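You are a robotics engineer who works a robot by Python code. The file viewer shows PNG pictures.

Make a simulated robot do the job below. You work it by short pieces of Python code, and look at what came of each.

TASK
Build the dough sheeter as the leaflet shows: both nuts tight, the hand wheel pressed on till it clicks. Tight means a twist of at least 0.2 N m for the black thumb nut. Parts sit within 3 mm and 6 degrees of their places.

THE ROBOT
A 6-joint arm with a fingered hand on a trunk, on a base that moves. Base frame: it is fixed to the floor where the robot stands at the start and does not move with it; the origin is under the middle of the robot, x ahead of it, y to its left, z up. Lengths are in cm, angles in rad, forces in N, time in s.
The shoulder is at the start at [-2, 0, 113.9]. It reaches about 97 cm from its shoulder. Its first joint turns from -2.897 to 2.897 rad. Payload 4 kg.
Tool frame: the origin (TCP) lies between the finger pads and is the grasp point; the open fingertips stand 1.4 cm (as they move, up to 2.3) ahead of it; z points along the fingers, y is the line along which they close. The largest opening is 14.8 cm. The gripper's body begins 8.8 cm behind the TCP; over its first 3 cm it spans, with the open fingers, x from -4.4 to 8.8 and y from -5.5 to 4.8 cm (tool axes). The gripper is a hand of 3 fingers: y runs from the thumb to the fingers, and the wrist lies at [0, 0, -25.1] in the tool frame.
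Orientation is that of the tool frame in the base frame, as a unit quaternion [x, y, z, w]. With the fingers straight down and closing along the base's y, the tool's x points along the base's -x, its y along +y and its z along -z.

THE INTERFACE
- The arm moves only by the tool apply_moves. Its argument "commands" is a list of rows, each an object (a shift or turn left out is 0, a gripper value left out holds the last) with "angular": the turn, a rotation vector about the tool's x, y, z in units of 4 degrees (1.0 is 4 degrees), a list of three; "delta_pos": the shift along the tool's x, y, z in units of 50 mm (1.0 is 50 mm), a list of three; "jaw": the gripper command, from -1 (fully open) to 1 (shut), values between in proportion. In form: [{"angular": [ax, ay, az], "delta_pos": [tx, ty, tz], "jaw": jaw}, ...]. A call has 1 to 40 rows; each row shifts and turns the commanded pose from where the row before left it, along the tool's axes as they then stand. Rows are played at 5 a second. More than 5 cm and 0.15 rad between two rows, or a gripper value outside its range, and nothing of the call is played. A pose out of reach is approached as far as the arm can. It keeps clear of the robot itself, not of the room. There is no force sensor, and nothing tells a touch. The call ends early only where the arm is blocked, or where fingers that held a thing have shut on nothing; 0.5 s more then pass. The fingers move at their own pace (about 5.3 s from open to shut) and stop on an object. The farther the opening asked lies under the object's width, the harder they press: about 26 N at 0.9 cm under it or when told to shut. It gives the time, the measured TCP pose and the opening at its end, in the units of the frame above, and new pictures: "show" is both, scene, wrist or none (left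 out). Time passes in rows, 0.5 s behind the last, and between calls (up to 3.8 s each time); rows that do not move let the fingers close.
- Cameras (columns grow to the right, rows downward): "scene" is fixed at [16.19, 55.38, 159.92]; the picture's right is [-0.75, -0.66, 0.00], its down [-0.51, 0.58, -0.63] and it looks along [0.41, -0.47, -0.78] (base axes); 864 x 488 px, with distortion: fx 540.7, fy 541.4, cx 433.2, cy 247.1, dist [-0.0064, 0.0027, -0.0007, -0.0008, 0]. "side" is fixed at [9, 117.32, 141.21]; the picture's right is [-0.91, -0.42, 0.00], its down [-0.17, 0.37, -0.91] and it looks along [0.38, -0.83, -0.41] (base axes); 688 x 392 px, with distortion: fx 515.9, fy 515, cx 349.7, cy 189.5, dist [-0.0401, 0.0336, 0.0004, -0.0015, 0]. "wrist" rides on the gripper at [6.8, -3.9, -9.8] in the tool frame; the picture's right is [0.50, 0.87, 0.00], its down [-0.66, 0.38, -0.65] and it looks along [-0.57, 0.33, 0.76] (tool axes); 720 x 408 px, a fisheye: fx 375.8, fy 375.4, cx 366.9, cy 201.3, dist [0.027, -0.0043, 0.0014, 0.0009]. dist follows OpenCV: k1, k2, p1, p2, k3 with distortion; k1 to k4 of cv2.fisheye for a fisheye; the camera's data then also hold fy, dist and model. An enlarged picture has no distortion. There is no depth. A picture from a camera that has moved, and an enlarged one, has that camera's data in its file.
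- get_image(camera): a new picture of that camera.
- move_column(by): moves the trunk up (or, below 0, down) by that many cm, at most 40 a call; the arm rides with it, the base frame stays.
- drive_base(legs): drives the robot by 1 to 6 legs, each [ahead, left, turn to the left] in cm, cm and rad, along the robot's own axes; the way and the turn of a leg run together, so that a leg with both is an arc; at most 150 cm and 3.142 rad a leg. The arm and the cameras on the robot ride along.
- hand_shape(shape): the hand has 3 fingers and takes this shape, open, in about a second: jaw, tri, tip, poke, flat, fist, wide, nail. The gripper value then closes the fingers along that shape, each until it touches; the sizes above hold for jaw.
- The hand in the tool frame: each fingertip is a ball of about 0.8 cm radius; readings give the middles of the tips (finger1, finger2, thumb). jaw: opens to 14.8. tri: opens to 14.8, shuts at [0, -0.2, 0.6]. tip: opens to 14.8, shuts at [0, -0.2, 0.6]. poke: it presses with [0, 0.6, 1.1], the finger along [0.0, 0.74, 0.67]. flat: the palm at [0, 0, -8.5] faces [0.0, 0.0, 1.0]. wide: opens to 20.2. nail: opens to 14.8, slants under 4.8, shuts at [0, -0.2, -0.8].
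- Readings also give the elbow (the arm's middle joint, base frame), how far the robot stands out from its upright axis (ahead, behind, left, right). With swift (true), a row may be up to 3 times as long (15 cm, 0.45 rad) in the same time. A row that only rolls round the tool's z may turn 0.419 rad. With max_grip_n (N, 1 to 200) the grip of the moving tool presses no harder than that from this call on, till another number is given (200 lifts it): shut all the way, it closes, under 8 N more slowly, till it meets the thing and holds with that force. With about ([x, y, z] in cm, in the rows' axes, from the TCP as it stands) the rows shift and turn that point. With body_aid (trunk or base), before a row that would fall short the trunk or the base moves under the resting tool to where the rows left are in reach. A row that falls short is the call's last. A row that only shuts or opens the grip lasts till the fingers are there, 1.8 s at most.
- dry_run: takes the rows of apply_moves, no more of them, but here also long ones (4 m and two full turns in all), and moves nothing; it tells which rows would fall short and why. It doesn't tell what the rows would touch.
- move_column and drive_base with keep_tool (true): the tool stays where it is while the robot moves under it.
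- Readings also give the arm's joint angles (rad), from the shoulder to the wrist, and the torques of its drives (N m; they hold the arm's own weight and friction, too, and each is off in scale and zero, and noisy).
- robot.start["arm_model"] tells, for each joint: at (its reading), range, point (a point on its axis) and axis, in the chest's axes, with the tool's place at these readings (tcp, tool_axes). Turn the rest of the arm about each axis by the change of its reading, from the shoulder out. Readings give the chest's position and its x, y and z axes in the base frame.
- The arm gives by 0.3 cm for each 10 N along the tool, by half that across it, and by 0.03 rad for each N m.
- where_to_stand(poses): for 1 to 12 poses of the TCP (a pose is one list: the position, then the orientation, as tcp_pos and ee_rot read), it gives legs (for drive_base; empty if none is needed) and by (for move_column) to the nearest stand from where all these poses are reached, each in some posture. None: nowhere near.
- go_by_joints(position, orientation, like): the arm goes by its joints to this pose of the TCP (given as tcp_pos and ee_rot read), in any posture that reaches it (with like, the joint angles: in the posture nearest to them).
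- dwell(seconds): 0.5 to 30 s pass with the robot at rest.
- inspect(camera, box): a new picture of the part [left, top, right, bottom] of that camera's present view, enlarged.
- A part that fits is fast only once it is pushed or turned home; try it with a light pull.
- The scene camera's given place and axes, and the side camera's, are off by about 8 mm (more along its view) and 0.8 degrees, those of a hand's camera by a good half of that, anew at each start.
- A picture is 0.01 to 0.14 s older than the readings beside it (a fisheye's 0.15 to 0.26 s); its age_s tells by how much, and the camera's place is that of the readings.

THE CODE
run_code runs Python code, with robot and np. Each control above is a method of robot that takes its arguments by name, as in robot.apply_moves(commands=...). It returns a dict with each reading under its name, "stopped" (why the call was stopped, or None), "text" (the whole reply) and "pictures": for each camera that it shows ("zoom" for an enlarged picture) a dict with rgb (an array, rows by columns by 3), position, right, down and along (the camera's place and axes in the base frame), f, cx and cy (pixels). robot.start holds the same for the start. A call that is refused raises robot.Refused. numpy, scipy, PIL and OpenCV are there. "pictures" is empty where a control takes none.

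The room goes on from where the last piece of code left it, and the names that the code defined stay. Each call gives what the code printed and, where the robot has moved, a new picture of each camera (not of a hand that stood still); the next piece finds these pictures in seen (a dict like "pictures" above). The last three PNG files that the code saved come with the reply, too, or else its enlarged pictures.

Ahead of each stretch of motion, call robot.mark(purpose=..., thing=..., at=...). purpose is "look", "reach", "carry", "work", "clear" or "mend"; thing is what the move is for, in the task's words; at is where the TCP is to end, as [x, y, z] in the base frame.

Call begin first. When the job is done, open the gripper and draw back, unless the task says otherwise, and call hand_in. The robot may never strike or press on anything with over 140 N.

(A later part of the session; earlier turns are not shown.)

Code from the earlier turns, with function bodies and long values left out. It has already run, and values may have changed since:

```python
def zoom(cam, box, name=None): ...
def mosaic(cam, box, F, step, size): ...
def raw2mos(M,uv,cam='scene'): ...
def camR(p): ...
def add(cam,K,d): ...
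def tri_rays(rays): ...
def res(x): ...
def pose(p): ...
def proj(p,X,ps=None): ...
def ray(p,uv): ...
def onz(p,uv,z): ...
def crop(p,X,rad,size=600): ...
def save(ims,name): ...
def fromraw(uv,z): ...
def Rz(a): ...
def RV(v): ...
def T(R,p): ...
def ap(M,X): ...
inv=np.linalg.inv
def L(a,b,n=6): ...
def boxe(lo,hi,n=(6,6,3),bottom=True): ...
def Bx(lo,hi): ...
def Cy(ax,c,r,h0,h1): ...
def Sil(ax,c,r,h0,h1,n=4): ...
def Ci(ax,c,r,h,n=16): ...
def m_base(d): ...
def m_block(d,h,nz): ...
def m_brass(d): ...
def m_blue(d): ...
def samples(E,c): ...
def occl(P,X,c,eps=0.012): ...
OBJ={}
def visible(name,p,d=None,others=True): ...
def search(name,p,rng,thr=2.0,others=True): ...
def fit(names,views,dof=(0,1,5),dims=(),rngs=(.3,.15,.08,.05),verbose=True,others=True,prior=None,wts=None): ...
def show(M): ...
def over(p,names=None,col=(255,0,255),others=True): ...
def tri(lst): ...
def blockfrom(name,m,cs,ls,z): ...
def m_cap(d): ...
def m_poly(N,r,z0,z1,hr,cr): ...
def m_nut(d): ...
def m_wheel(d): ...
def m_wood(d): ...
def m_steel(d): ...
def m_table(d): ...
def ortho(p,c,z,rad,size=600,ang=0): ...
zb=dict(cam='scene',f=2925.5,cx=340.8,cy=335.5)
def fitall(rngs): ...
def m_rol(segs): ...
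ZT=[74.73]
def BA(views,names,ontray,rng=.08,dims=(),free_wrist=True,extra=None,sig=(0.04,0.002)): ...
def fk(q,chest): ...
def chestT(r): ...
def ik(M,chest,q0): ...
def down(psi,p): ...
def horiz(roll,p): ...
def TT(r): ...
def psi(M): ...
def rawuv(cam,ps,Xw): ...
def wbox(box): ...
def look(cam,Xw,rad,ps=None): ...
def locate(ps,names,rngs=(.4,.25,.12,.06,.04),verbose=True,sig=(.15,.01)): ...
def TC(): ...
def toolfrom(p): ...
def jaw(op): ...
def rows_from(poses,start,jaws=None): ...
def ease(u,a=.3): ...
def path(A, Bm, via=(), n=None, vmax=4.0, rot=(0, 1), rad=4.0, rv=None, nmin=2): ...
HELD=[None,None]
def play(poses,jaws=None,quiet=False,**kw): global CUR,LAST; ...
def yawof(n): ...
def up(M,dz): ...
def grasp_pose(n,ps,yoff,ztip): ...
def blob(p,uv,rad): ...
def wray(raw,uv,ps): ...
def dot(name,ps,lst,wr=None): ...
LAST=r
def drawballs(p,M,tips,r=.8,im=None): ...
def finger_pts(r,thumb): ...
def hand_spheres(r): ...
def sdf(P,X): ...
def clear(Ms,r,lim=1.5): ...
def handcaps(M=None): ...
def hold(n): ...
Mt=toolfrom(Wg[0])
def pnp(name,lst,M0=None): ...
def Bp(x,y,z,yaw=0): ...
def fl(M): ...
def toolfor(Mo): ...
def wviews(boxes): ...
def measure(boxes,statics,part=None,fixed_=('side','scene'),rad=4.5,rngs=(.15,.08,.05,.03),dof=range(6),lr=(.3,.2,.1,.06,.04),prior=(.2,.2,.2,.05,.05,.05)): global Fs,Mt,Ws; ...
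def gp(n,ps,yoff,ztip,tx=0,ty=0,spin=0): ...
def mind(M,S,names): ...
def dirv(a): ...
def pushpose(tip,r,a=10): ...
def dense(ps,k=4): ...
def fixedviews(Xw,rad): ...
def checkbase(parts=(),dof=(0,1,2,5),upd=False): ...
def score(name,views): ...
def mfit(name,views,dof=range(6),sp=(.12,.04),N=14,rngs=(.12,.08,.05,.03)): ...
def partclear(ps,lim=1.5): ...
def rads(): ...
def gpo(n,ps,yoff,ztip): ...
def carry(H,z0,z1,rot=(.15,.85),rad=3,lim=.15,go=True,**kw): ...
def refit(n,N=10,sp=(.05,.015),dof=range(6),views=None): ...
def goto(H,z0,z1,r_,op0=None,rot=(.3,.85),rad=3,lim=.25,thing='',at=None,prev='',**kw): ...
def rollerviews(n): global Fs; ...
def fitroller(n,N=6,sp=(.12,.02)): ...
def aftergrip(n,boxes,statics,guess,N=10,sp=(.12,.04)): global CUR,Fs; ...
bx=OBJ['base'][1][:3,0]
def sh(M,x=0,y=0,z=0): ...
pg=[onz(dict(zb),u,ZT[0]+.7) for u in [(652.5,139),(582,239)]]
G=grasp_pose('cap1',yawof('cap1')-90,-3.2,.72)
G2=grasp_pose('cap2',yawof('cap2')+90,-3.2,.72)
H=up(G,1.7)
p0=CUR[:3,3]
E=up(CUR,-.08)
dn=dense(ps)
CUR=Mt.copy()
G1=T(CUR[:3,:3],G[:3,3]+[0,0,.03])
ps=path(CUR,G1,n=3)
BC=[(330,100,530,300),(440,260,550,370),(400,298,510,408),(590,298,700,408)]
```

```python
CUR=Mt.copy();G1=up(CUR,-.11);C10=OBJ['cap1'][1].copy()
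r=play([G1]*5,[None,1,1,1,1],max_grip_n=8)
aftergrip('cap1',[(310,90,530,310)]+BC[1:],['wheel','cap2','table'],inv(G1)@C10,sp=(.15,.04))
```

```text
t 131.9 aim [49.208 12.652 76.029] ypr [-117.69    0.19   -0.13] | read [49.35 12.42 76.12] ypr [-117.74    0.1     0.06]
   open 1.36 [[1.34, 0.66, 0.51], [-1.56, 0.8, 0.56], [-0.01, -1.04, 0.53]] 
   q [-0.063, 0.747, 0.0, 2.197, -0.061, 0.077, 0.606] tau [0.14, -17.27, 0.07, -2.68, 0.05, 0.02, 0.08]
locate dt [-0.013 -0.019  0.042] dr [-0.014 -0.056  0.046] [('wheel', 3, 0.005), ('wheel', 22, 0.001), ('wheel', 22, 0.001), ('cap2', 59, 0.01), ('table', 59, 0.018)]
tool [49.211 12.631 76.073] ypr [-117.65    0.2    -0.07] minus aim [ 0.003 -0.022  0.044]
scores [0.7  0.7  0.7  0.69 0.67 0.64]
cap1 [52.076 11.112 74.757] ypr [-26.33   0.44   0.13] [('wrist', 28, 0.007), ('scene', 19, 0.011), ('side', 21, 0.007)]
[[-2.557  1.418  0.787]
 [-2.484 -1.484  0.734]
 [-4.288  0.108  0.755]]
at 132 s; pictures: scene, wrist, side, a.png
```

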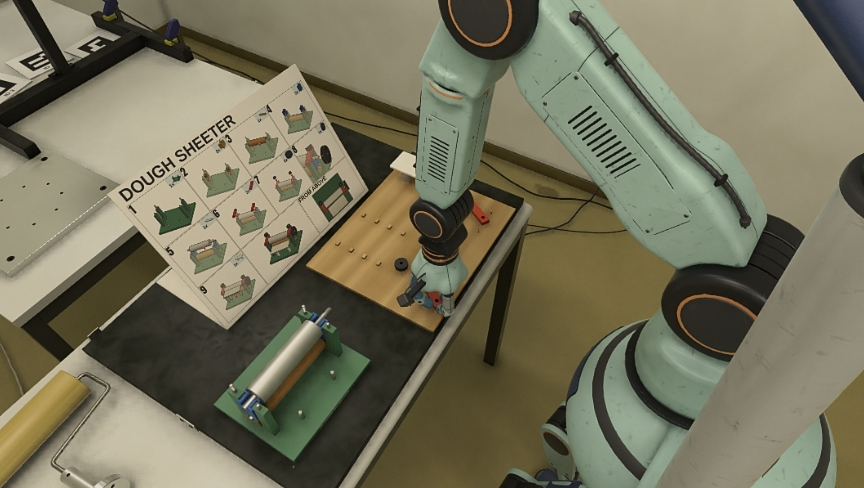

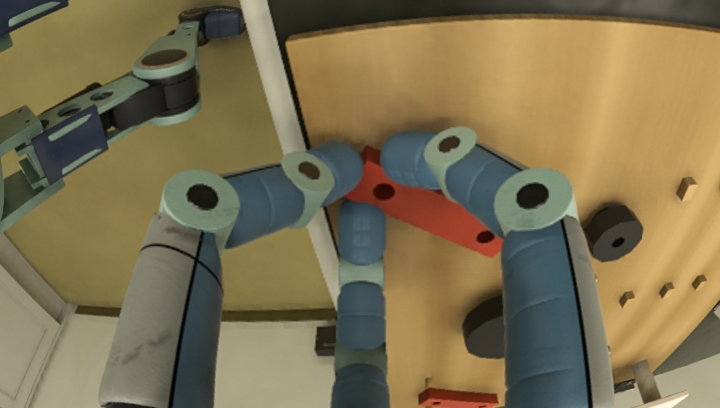

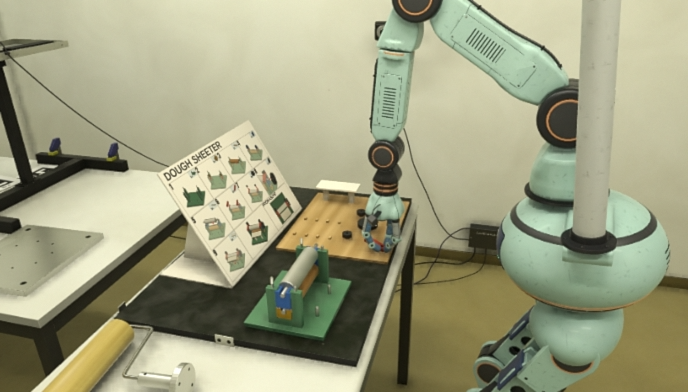

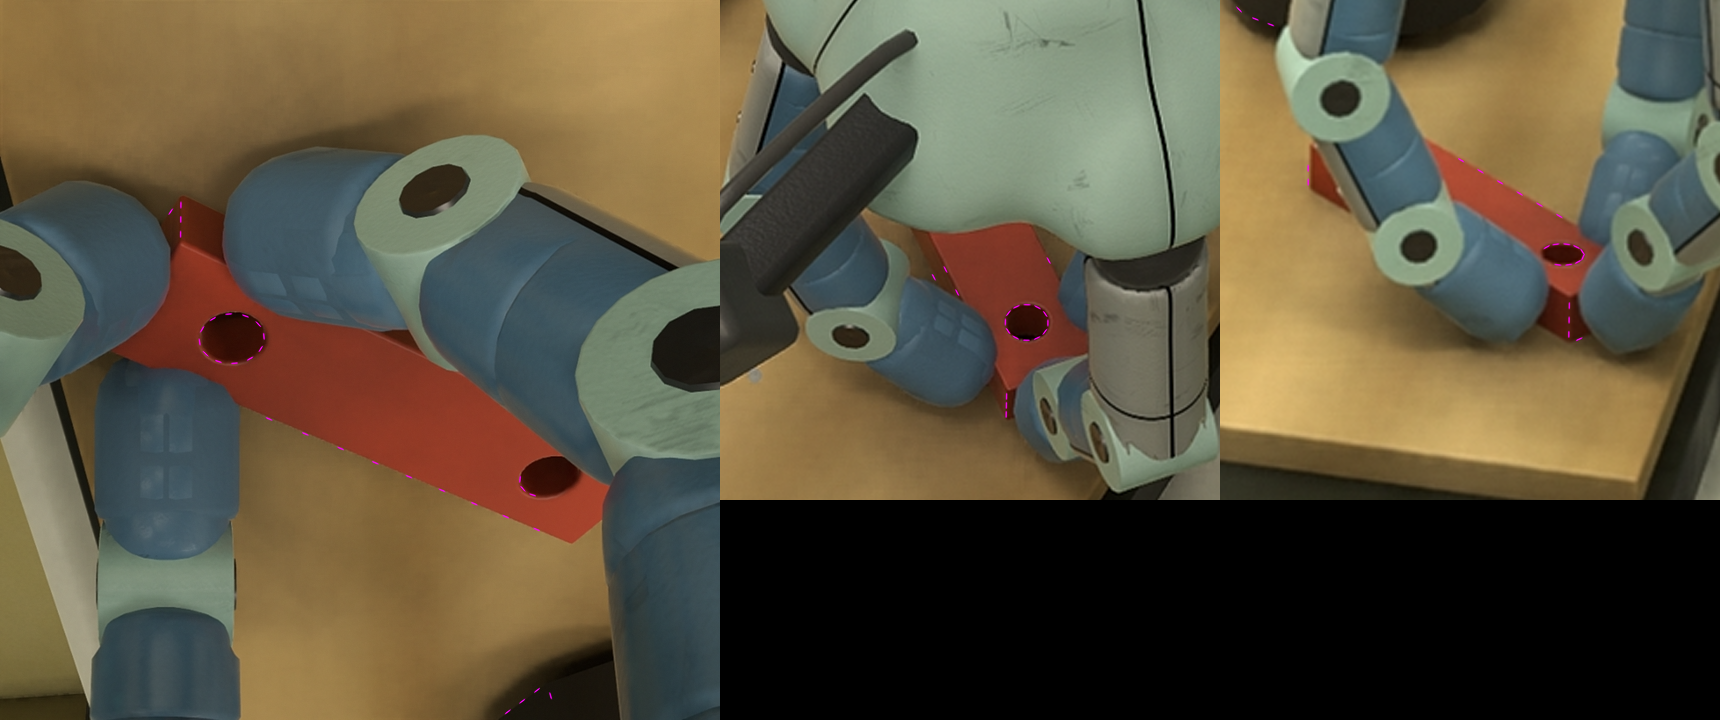

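```python
H=toolfor(Bp(0,-8,11.5));E=toolfor(Bp(0,-8,8.3));print(clear([up(E,z) for z in range(3)],rads()),clear([up(E,z) for z in range(3)],2.6))
robot.mark(purpose='carry',thing='red cap',at=fl(E))
r=carry(H,89,91,rot=(.3,.85),rad=2.5,vmax=3)
BK=[(310,90,530,310),(180,0,330,150),(400,0,560,160),(200,200,350,350),(400,260,540,400)]
def handcaps(M=None):
    M=CUR if M is None else M;out=[]
    for i,(t,a) in enumerate(zip(LAST['fingertips'],np.radians([30,150,270]))):
        c=finger_pts(np.hypot(t[0],t[1]),i==2);Pn=np.c_[c[:,0]*np.cos(a),c[:,0]*np.sin(a),c[:,1]];Pn[-1]=t;Pn=ap(M,Pn)
        out+=[(Pn[k],Pn[k+1],[1.1,1.0,.9][k]) for k in range(3)]
    return out
measure(BK,['base','steel','nut1','wheel','nut2'],'cap1')
```

```text
{'base': (0.16, 'th'), 'blue2': (0.45, 'f2'), 'steel': (0.37, 'f1')} {'base': (0.92, 'f2'), 'blue2': (0.71, 'f2'), 'steel': (-0.1, 'f1')}
17 hand {} part {'base': (1.17, 62, 63)}
t 135.8 aim [55.751 31.331 87.88 ] ypr [-82.44   0.08   0.37] | read [55.77 31.21 87.89] ypr [-82.46   0.39   0.27]
   open 1.38 [[1.31, 0.75, 0.47], [-1.46, 0.86, 0.45], [-0.01, -1.04, 0.53]] 
   q [-0.45, 0.593, 0.0, 1.88, -0.089, 0.557, 0.391] tau [-0.58, -19.36, -0.03, -5.71, 0.13, -0.12, 0.0]
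locate dt [-0.111 -0.025 -0.052] dr [0.275 0.088 0.026] [('base', 26, 0.014), ('steel', 10, 0.005), ('base', 6, 0.002), ('steel', 21, 0.013), ('nut1', 82, 0.003), ('wheel', 21, 0.007), ('nut2', 45, 0.003)]
tool [55.627 31.355 87.791] ypr [-82.42   0.36   0.32] minus aim [-0.124  0.024 -0.09 ]
cap1 [58.851 31.754 86.342] ypr [8.88 2.54 0.15] [('wrist', 34, 0.006), ('side', 48, 0.008), ('scene', 14, 0.016)]
in base frame [-0.123 -7.966 11.253] ypr [0.01 2.54 0.15]
slip [-0.004 -0.018 -0.155] ypr [-0.03  2.5  -0.13]
at 136 s; pictures: scene, wrist, side, a.png
```

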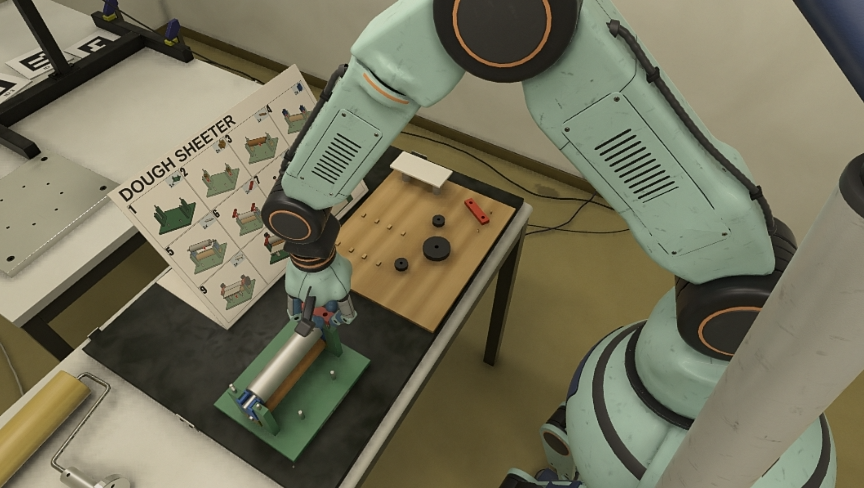

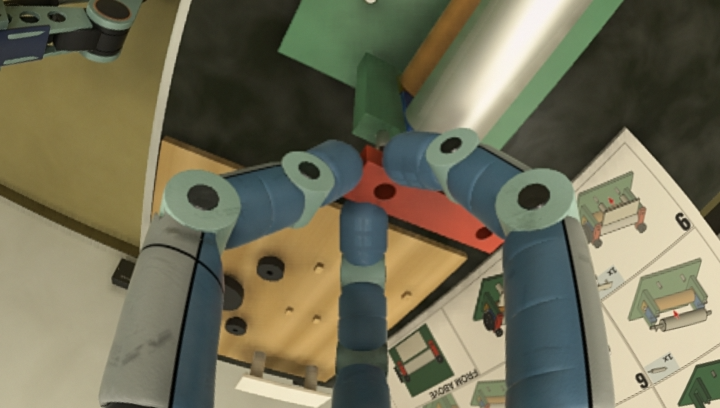

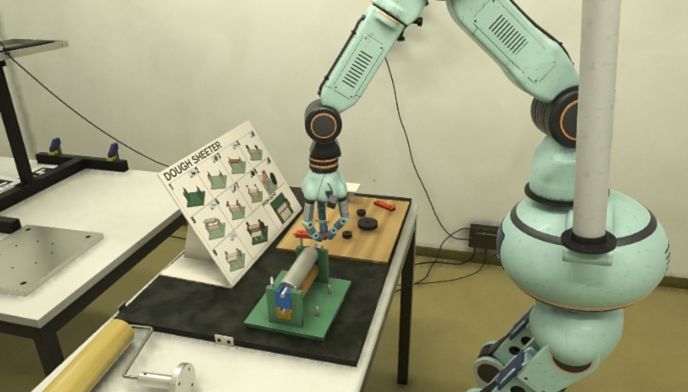

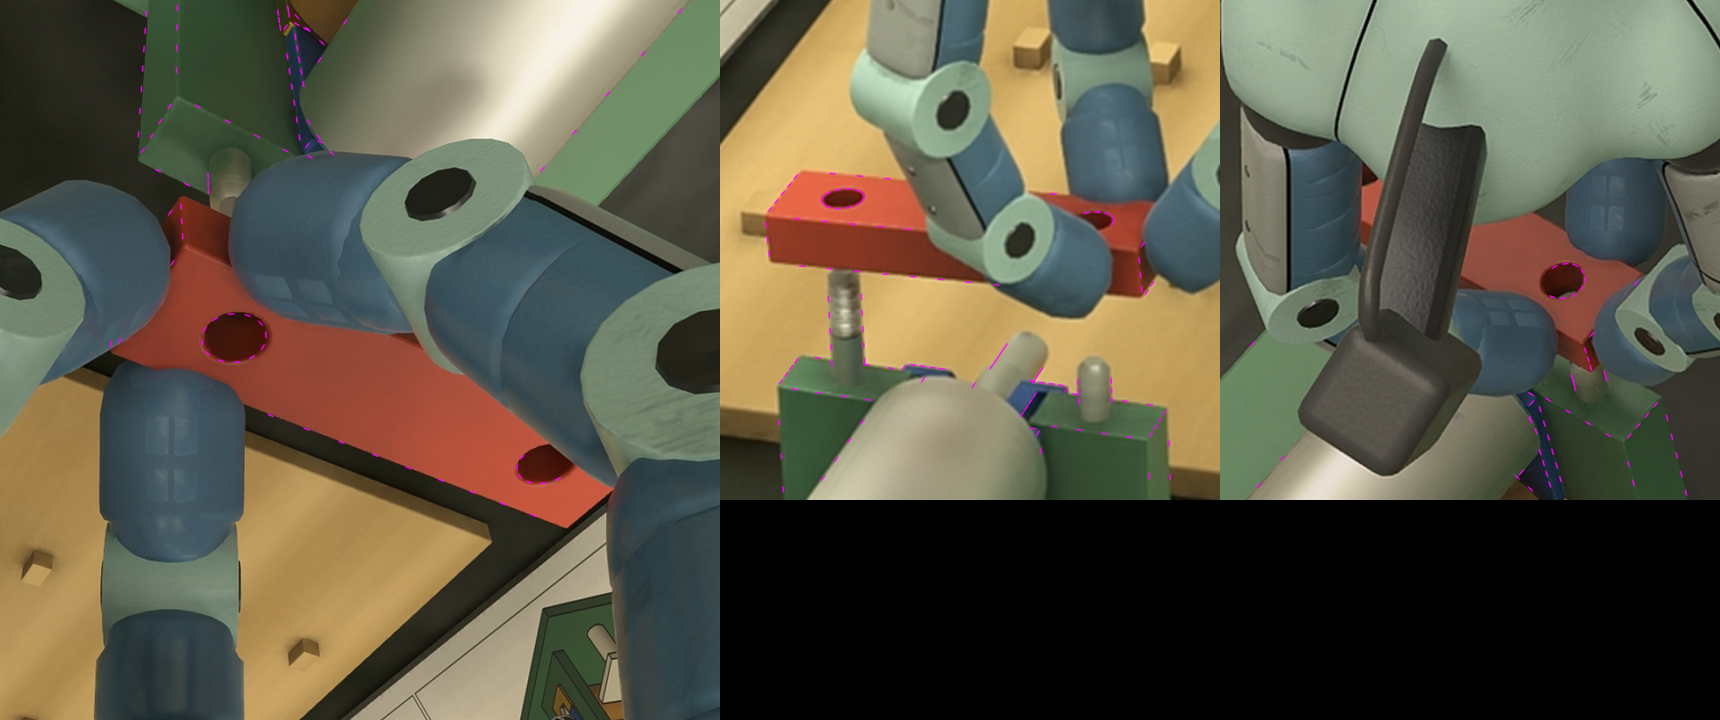

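```python
refit('cap1',N=5)
CUR=Mt.copy();H=toolfor(Bp(-.02,-8,10.7))
r=play(path(CUR,H,n=3)+[H,H])
measure(BK,['base','steel','nut1','wheel','nut2'],'cap1',rngs=(.1,.05,.03))
```

```text
scores [0.76 0.76 0.76 0.76 0.71]
cap1 [58.852 31.752 86.342] ypr [8.93 2.5  0.05] [('wrist', 34, 0.006), ('side', 48, 0.007), ('scene', 14, 0.016)]
in base [-0.122 -7.969 11.252] ypr [0.05 2.5  0.05]
t 137.1 aim [55.673 31.335 87.095] ypr [-82.45   0.37   2.82] | read [55.84 31.13 87.07] ypr [-82.45   0.2    3.18]
   open 1.31 [[1.31, 0.75, 0.47], [-1.46, 0.86, 0.45], [-0.01, -1.04, 0.53]] 
   q [-0.457, 0.592, 0.0, 1.922, -0.145, 0.475, 0.45] tau [-0.6, -18.27, 0.05, -6.06, 0.08, -0.1, 0.03]
locate dt [-0.076 -0.018  0.001] dr [-0.115 -0.296 -0.066] [('base', 22, 0.008), ('steel', 8, 0.01), ('base', 6, 0.002), ('steel', 19, 0.014), ('nut1', 81, 0.003), ('wheel', 15, 0.008), ('nut2', 29, 0.003)]
tool [55.639 31.291 87.136] ypr [-82.52   0.22   3.1 ] minus aim [-0.034 -0.044  0.04 ]
cap1 [58.983 31.641 85.818] ypr [ 8.6  -1.25 -1.34] [('wrist', 33, 0.011), ('side', 47, 0.012), ('scene', 7, 0.005)]
in base frame [-0.01  -8.099 10.729] ypr [-0.28 -1.25 -1.34]
slip [ 0.044 -0.053 -0.028] ypr [-0.22 -0.98 -1.18]
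at 137 s; pictures: scene, wrist, side, a.png
```

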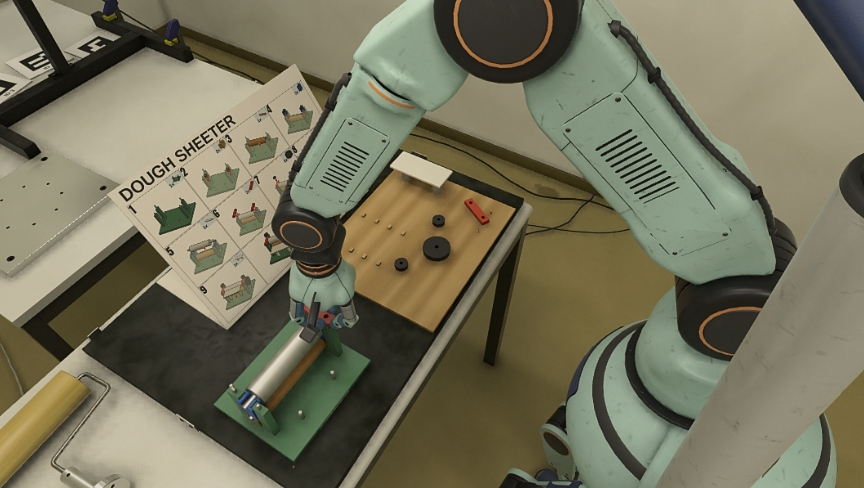

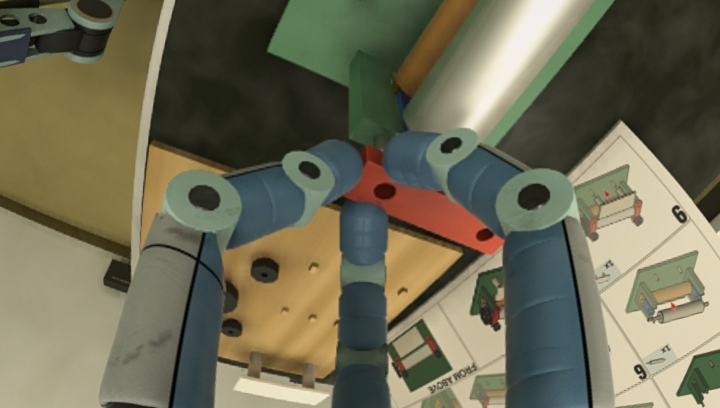

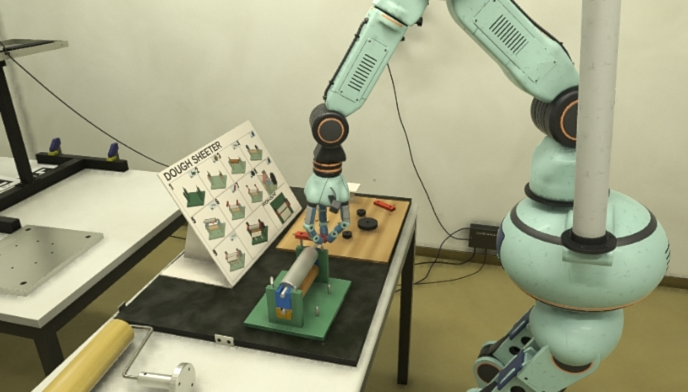

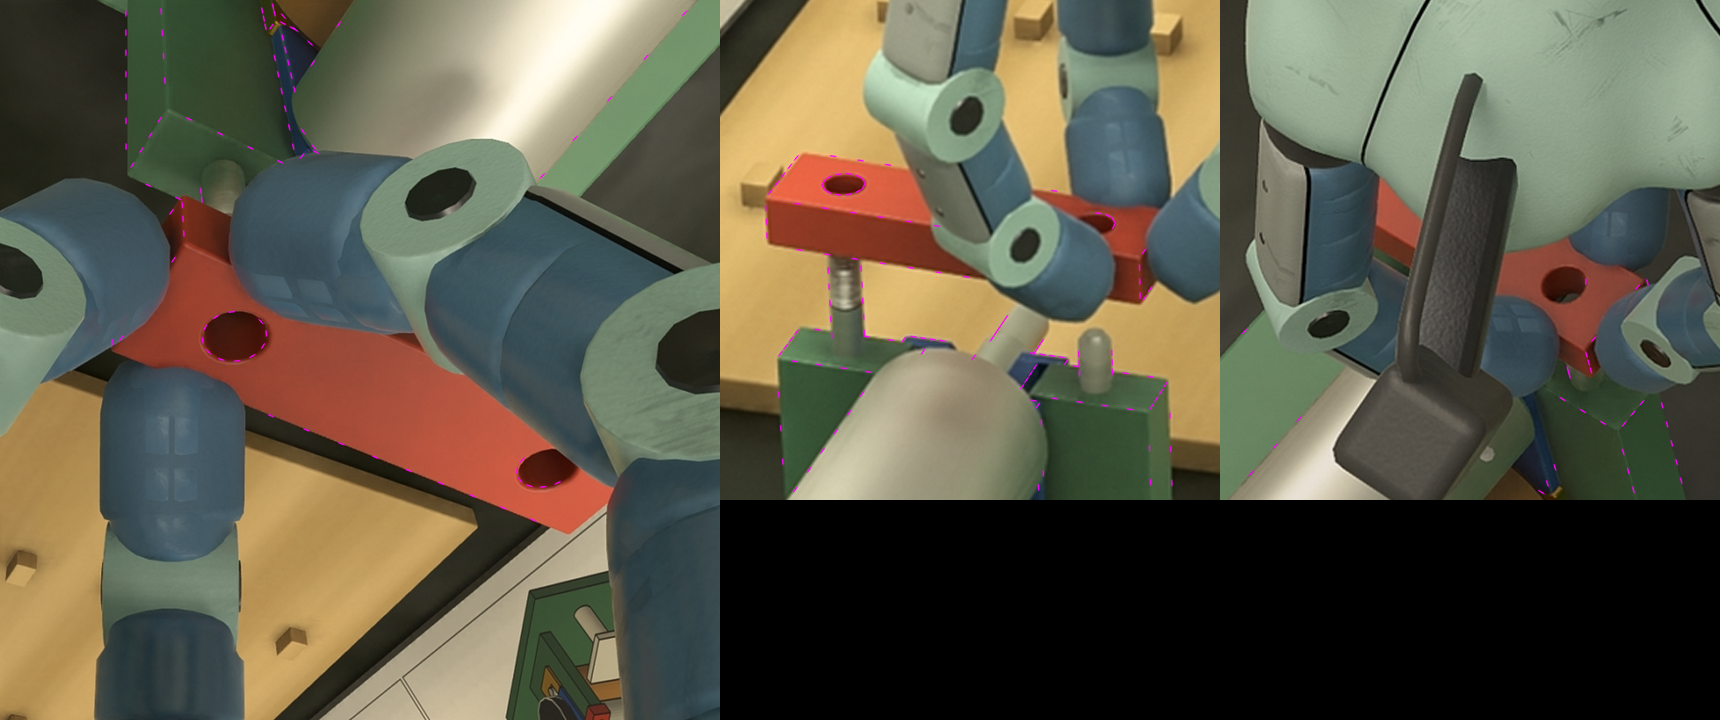

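```python
refit('cap1',N=8)
CUR=Mt.copy();Mb=inv(OBJ['base'][1])@OBJ['cap1'][1];hf=ap(Mb,[2.4,0,0]);dx,dy=2.4-hf[0],-8-hf[1];print(dx,dy)
r=play([sh(CUR,dx*u,dy*u,-d) for u,d in [(.8,.06),(.8,.22),(.8,.42),(.8,.66),(.8,.92),(.8,1.08),(.8,1.08),(.8,1.08)]])
measure(BK,['base','steel','nut1','wheel','nut2'],'cap1',rngs=(.1,.05,.03))
```

```text
scores [0.7 0.7 0.7 0.7 0.7 0.7]
cap1 [58.988 31.624 85.785] ypr [ 8.31 -1.13 -0.29] [('wrist', 34, 0.013), ('side', 47, 0.008), ('scene', 8, 0.01)]
in base [-0.007 -8.117 10.696] ypr [-0.56 -1.13 -0.29]
0.00792632434319529 0.1402758402933788
t 138.9 aim [55.628 31.403 86.056] ypr [-82.52   0.22   3.1 ] | read [55.82 31.27 86.05] ypr [-82.45   0.2    3.18]
   open 1.35 [[1.31, 0.75, 0.47], [-1.51, 0.93, 0.51], [-0.01, -1.04, 0.53]] 
   q [-0.459, 0.614, 0.0, 1.916, -0.15, 0.457, 0.457] tau [-0.63, -18.98, 0.22, -5.51, 0.07, -0.16, 0.01]
locate dt [ 0.078  0.036 -0.007] dr [-0.063  0.103  0.032] [('base', 18, 0.019), ('steel', 7, 0.013), ('base', 6, 0.004), ('steel', 17, 0.018), ('nut1', 83, 0.003), ('wheel', 23, 0.007), ('nut2', 63, 0.002)]
tool [55.693 31.432 86.047] ypr [-82.49   0.17   2.99] minus aim [ 0.064  0.028 -0.009]
cap1 [58.99  31.849 84.851] ypr [ 8.34 -1.38 -0.41] [('wrist', 34, 0.007), ('side', 48, 0.007), ('scene', 8, 0.013)]
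in base frame [ 0.029 -7.895  9.762] ypr [-0.54 -1.38 -0.41]
slip [-0.033  0.09   0.163] ypr [-0.01 -0.36 -0.08]
at 139 s; pictures: scene, wrist, side, a.png
```

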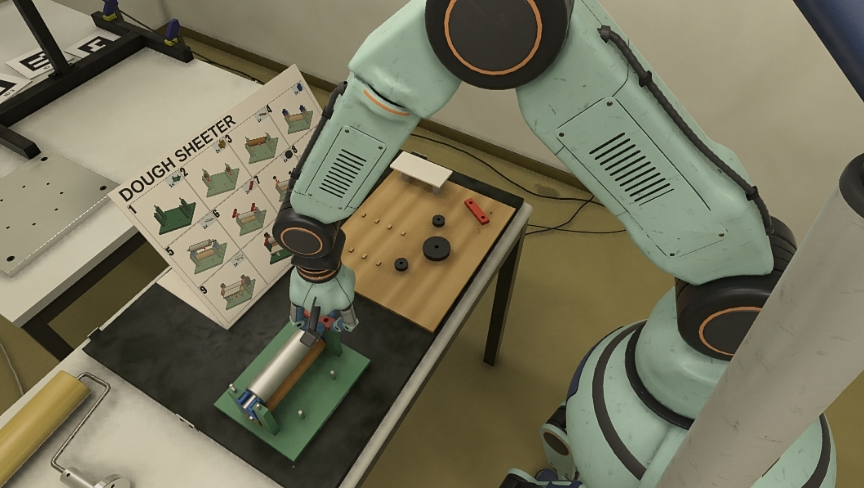

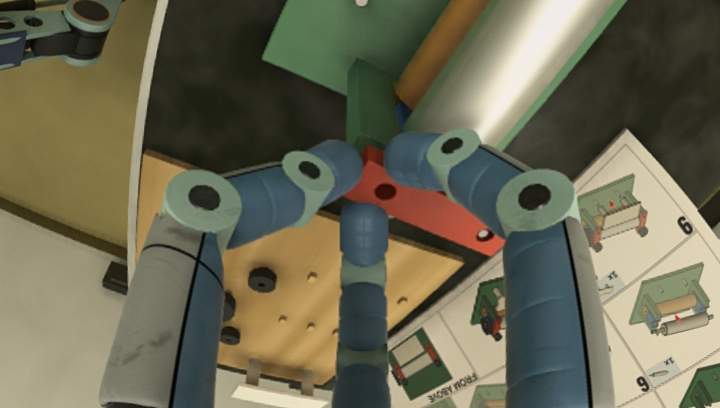

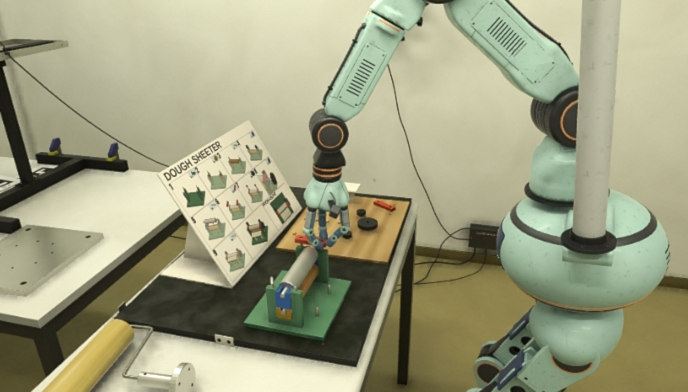

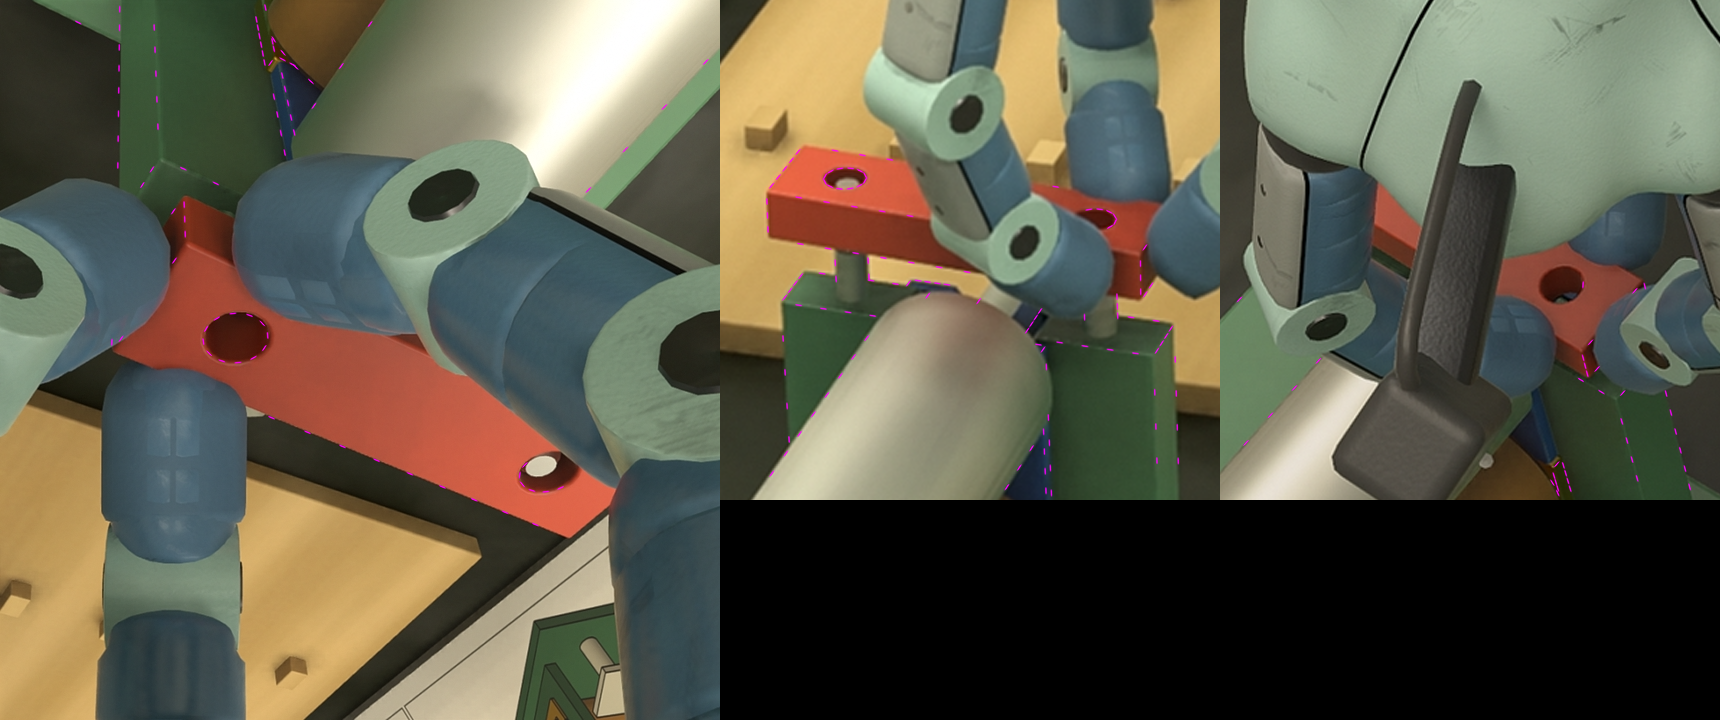

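```python
CUR=Mt.copy()
r=play([sh(CUR,-.02,-.07,-d) for d in (.08,.25,.45,.7,1.0,1.25,1.37,1.37,1.37)])
measure(BK,['base','steel','nut1','wheel','nut2'],'cap1',rngs=(.1,.05,.03))
```

```text
t 140.8 aim [55.684 31.359 84.677] ypr [-82.49   0.17   2.99] | read [55.87 31.23 84.72] ypr [-82.45   0.2    3.18]
   open 1.35 [[1.31, 0.75, 0.47], [-1.51, 0.93, 0.51], [-0.03, -0.91, 0.52]] 
   q [-0.456, 0.644, 0.0, 1.915, -0.159, 0.429, 0.463] tau [-0.62, -18.2, 0.21, -5.0, 0.1, -0.09, 0.03]
locate dt [ 0.06  -0.05  -0.025] dr [-0.03   0.129 -0.002] [('base', 18, 0.026), ('steel', 12, 0.007), ('base', 6, 0.017), ('steel', 15, 0.012), ('nut1', 84, 0.003), ('wheel', 11, 0.006), ('nut2', 30, 0.004)]
tool [55.722 31.304 84.644] ypr [-82.49   0.16   2.86] minus aim [ 0.039 -0.055 -0.033]
cap1 [58.982 31.749 83.413] ypr [8.49 0.01 0.07] [('wrist', 27, 0.008), ('side', 36, 0.005), ('scene', 4, 0.028)]
in base frame [ 0.006 -7.992  8.324] ypr [-0.38  0.01  0.07]
slip [-0.031  0.034 -0.026] ypr [0.17 1.25 0.5 ]
at 141 s; pictures: scene, wrist, side, a.png
```

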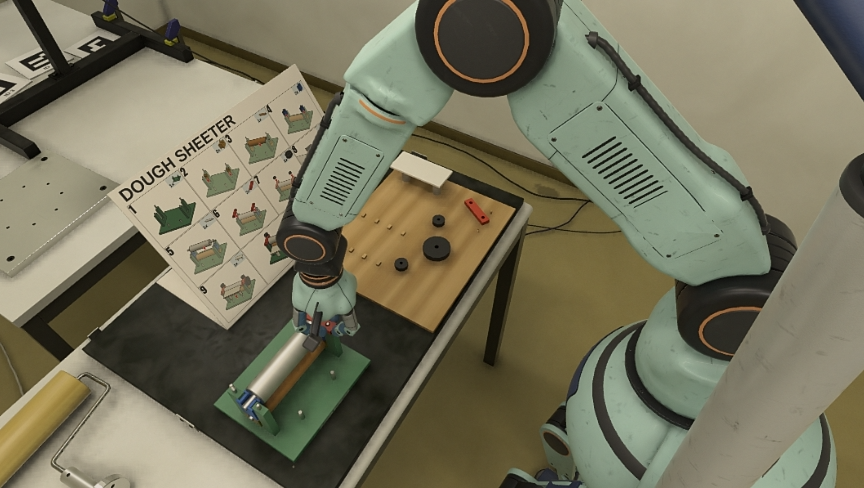

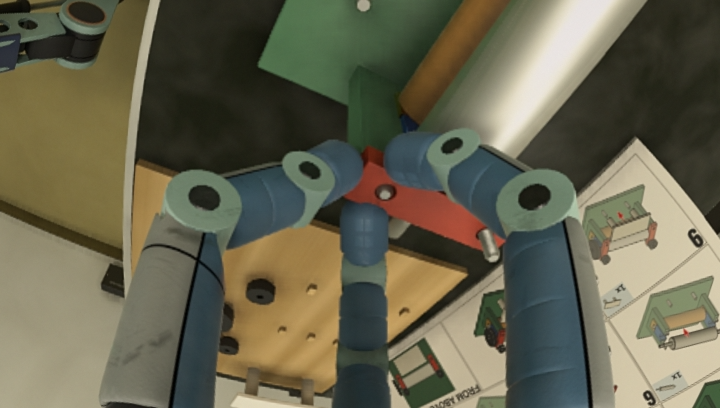

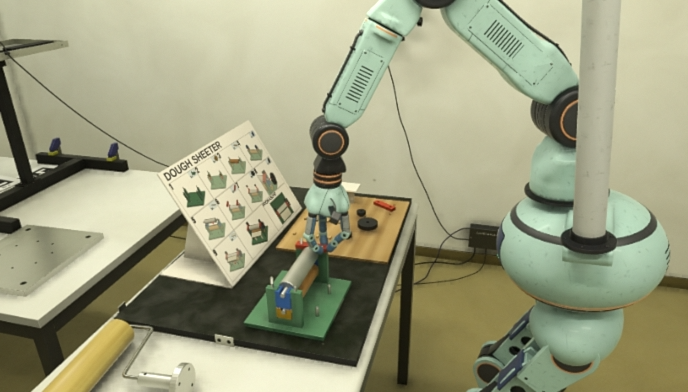

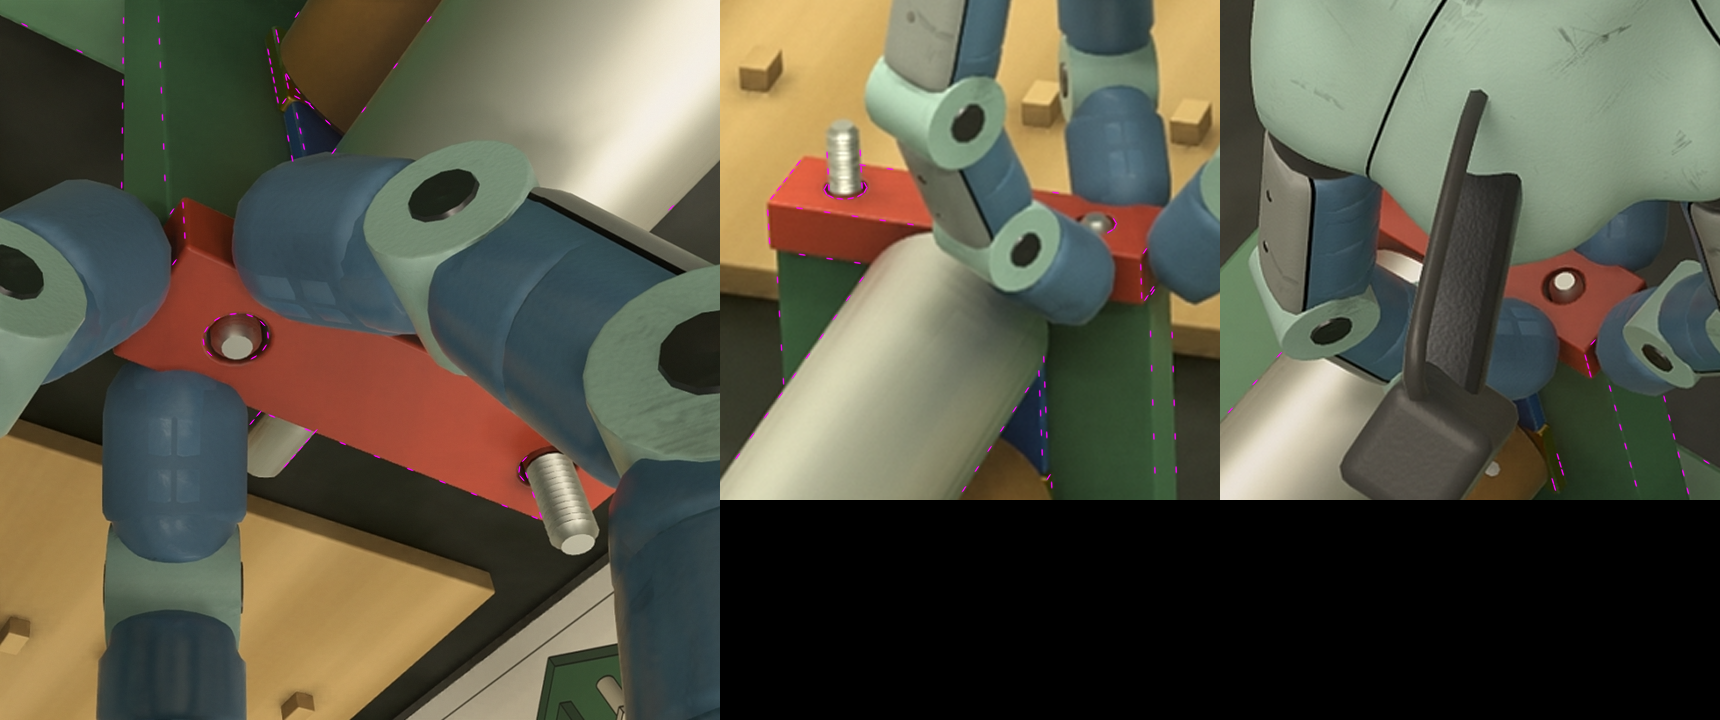

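```python
CUR=Mt.copy();HELD[:]=[None,None];OBJ['cap1'][1]=Bp(0,-8,8.31,-.3)
G0=grasp_pose('cap2',yawof('cap2')-90,-4.0,.85);G=grasp_pose('cap2',yawof('cap2')-90,-3.3,.72)
print(clear([up(G0,z) for z in (0,1,2)],2.4),clear(G,2.0))
H=up(G0,1.6);p0=CUR[:3,3]
ps=path(CUR,H,via=[p0-.3*bx+[0,0,.7],p0-.4*bx+[0,0,5],[*H[:2,3],84]],rot=(.25,.85),rad=2)
dn=dense(ps);print(len(ps),clear(dn,2.4),clear(CUR,2.2))
robot.mark(purpose='clear',thing='red cap',at=fl(up(CUR,4)));play([CUR],jaw(2.7))
robot.mark(purpose='reach',thing='second red cap',at=fl(G))
r=play(ps+[H,H],[None]*3+[jaw(3.2)]*(len(ps)-1))
```

```text
{'cap2': (0.37, 'f2'), 'pegs': (0.18, 'f2')} {'cap2': (0.03, 'f1'), 'pegs': (-0.16, 'f2')}
19 {'base': (0.83, 'f2'), 'blue2': (0.69, 'f2'), 'cap1': (0.34, 'f2'), 'cap2': (1.08, 'f2'), 'steel': (0.07, 'f1'), 'pegs': (1.25, 'f2')} {'base': (0.63, 'f2'), 'blue2': (0.55, 'f2'), 'cap1': (0.16, 'f2'), 'steel': (0.07, 'f1')}
t 141.9 aim [55.722 31.304 84.644] ypr [-82.49   0.16   2.86] | read [55.86 31.22 84.68] ypr [-82.45   0.2    3.18]
   open 2.86 [[1.87, 1.03, 0.6], [-1.92, 1.13, 0.59], [0.0, -2.12, 0.6]] 
   q [-0.456, 0.646, 0.0, 1.915, -0.159, 0.428, 0.463] tau [-0.69, -18.82, 0.11, -5.65, 0.09, -0.1, 0.1]
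t 146.3 aim [54.538 -9.341 77.776] ypr [-110.28    0.      0.  ] | read [54.7  -9.54 77.95] ypr [-110.2     0.12    0.23]
   open 3.31 [[2.03, 1.22, 0.57], [-2.12, 1.2, 0.65], [0.04, -2.4, 0.6]] 
   q [0.417, 0.792, 0.0, 1.897, 0.147, 0.342, -0.199] tau [1.56, -19.9, 0.12, -4.1, 0.13, -0.02, 0.01]
at 146 s; pictures: scene, wrist, side
```

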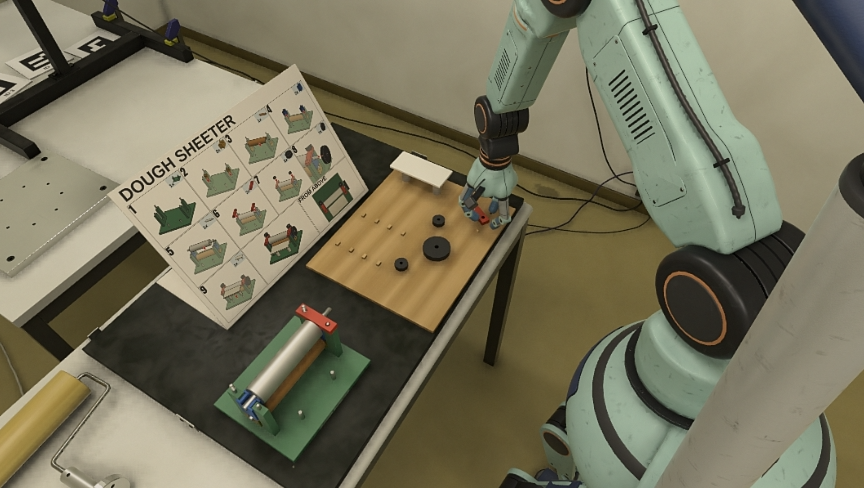

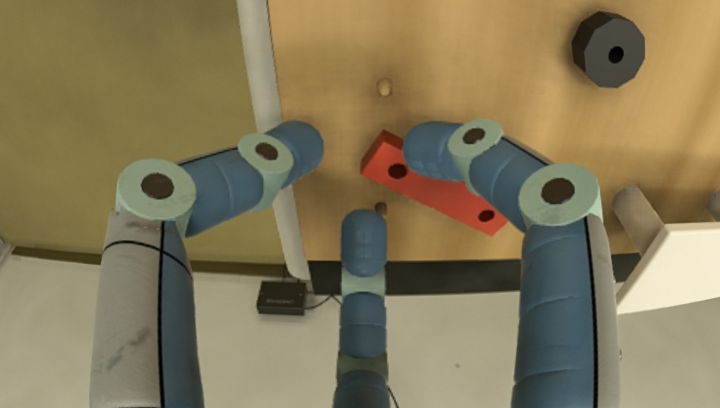

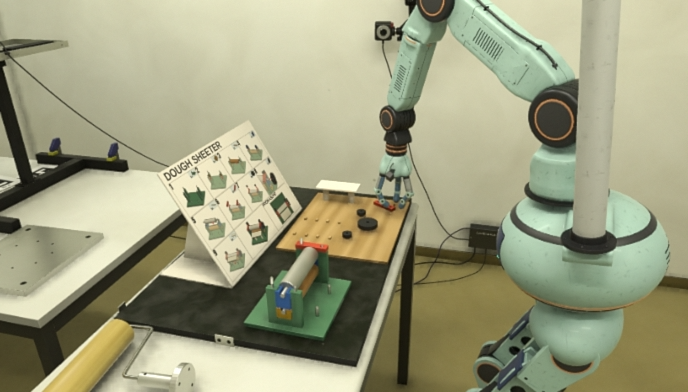

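```python
vs=checkbase(['cap1','steel'])
BC=[(335,100,525,290),(555,0,675,120),(600,170,720,320),(330,35,440,145)]
measure(BC,['cap2','nut2','table'],lr=(.45,.3,.2,.1,.05))
CUR=Mt.copy();G1=grasp_pose('cap2',yawof('cap2')-90,-3.62,.8)@T(np.eye(3),[.05,0,0]);print(clear(G1,2.05))
ps=path(CUR,G1,via=[G1[:3,3]+[0,0,.9]],n=4)
r=play(ps+[G1,G1],jaw(2.5))
measure(BC,['nut2','table','pegs'],'cap2',fixed_=(),dof=(0,1,5));print(ap(inv(OBJ['cap2'][1])@Mt,LAST['fingertips']))
```

```text
base [57.757 39.635 75.089] ypr [8.91 0.   0.  ] [('scene', 49, 0.011), ('side', 85, 0.009), ('scene', 98, 0.007), ('side', 127, 0.011)]
base moved [ 0.012 -0.011  0.   ] ypr [0.03 0.   0.  ]
cap1 [58.979 31.752 83.425] ypr [8.31 0.   0.  ] [('scene', 75, 0.005), ('side', 70, 0.007)]
   cap1 in base [-0.014 -7.977  8.336] ypr [-0.59  0.    0.  ]
steel [57.766 39.54  82.505] ypr [9.15 0.   0.  ] [('scene', 57, 0.017), ('side', 54, 0.01), ('scene', 64, 0.013), ('side', 52, 0.011)]
   steel in base [-0.006 -0.095  7.416] ypr [0.25 0.   0.  ]
locate dt [0.024 0.105 0.02 ] dr [-0.059 -0.204  0.025] [('cap2', 48, 0.005), ('nut2', 82, 0.002), ('table', 73, 0.006), ('cap2', 6, 0.021)]
tool [54.6   -9.245 77.808] ypr [-110.26    0.02    0.21] minus aim [0.062 0.096 0.032]
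{'cap2': (0.02, 'f2'), 'pegs': (0.08, 'f2')}
t 147.5 aim [54.912 -9.426 76.126] ypr [-110.28    0.      0.  ] | read [55.   -9.58 76.26] ypr [-110.2     0.19    0.13]
   open 2.39 [[1.76, 0.98, 0.57], [-1.78, 0.97, 0.65], [-0.08, -2.04, 0.63]] 
   q [0.415, 0.838, 0.0, 1.869, 0.154, 0.326, -0.204] tau [1.41, -19.69, 0.06, -4.49, 0.17, -0.1, -0.01]
locate dt [-0.062  0.044  0.071] dr [-0.082 -0.092  0.055] [('pegs', 4, 0.01), ('nut2', 80, 0.004), ('table', 56, 0.006), ('pegs', 4, 0.01)]
tool [54.873 -9.395 76.21 ] ypr [-110.23   -0.05    0.11] minus aim [-0.039  0.031  0.084]
cap2 [ 58.277 -10.718  74.726] ypr [-20.98   0.     0.  ] [('wrist', 60, 0.007)]
in base frame [ -7.242 -49.842  -0.363] ypr [-29.85   0.     0.  ]
[[-2.694  1.789  0.915]
 [-2.658 -1.751  0.837]
 [-5.69  -0.09   0.85 ]]
at 148 s; pictures: scene, wrist, side, a.png
```

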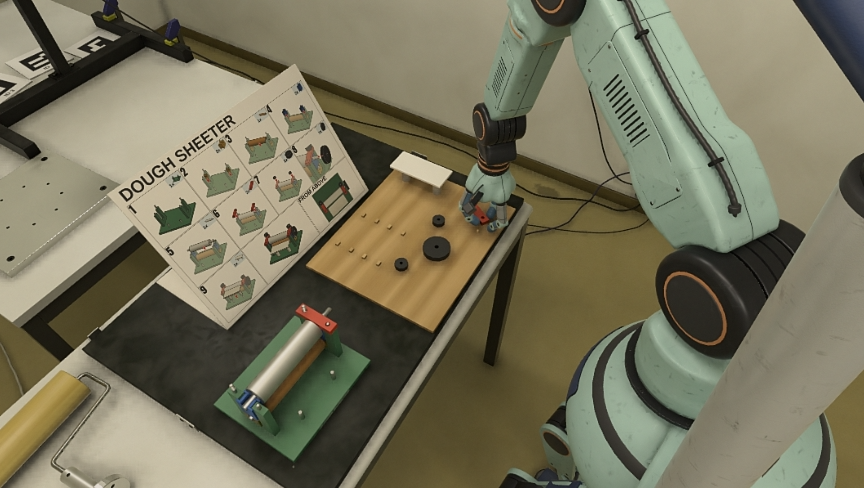

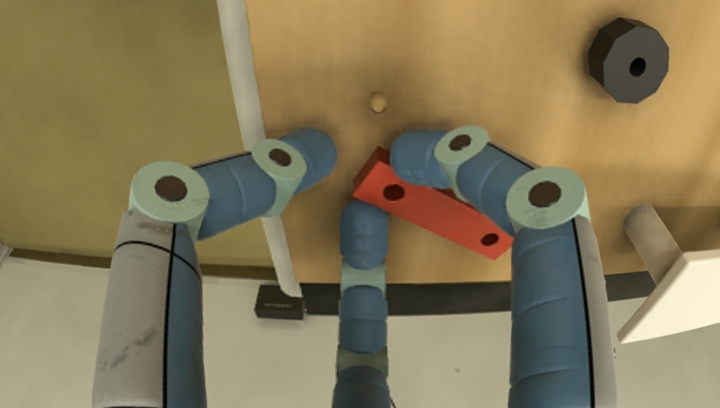

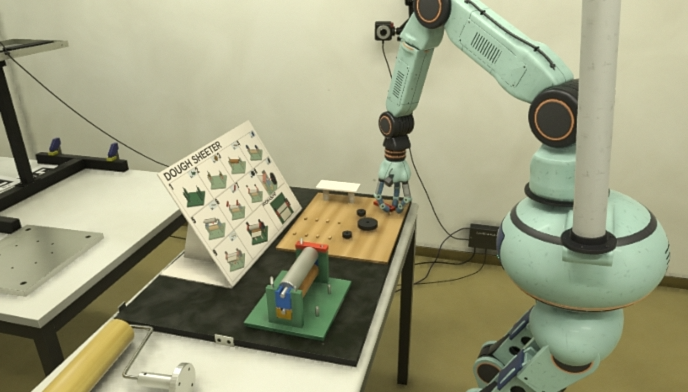

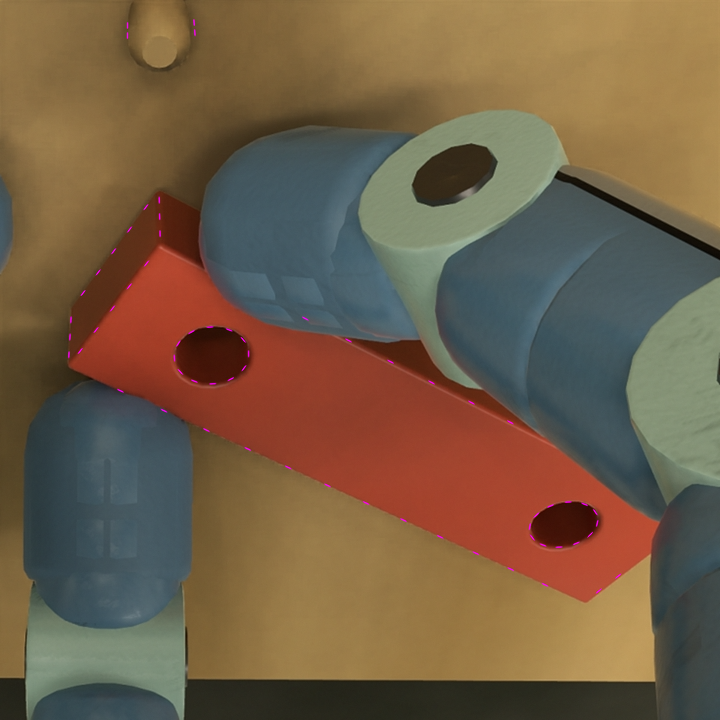

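```python
CUR=Mt.copy();G1=CUR@T(np.eye(3),[.15,.33,.17]);C20=OBJ['cap2'][1].copy()
r=play([G1]*7,[None,None,1,1,1,1,1],max_grip_n=8)
aftergrip('cap2',[(310,90,530,310)]+BC[1:],['nut2','table','pegs'],inv(G1)@C20@T(np.eye(3),[0,.1,0]),sp=(.15,.04))
```

```text
t 150.0 aim [55.235 -9.369 76.04 ] ypr [-110.23   -0.05    0.11] | read [55.3  -9.57 76.11] ypr [-110.2     0.12    0.23]
   open 1.17 [[1.55, 0.69, 0.59], [-1.44, 0.7, 0.7], [0.04, -0.76, 0.43]] 
   q [0.412, 0.843, 0.0, 1.859, 0.148, 0.33, -0.195] tau [1.23, -19.2, 0.09, -3.72, 0.16, 0.02, -0.01]
locate dt [-0.034  0.003  0.053] dr [-0.02  -0.066  0.001] [('pegs', 4, 0.003), ('nut2', 79, 0.006), ('table', 57, 0.005), ('pegs', 4, 0.006)]
tool [55.212 -9.369 76.098] ypr [-110.23   -0.04    0.18] minus aim [-0.023 -0.001  0.057]
scores [0.75 0.75 0.75 0.75 0.75 0.75]
cap2 [ 58.373 -10.646  74.731] ypr [-21.42   0.08  -0.42] [('wrist', 42, 0.005), ('scene', 19, 0.01), ('side', 31, 0.011)]
[[-2.751  1.593  0.785]
 [-2.678 -1.396  0.656]
 [-4.17   0.052  0.928]]
at 150 s; pictures: scene, wrist, side, a.png
```

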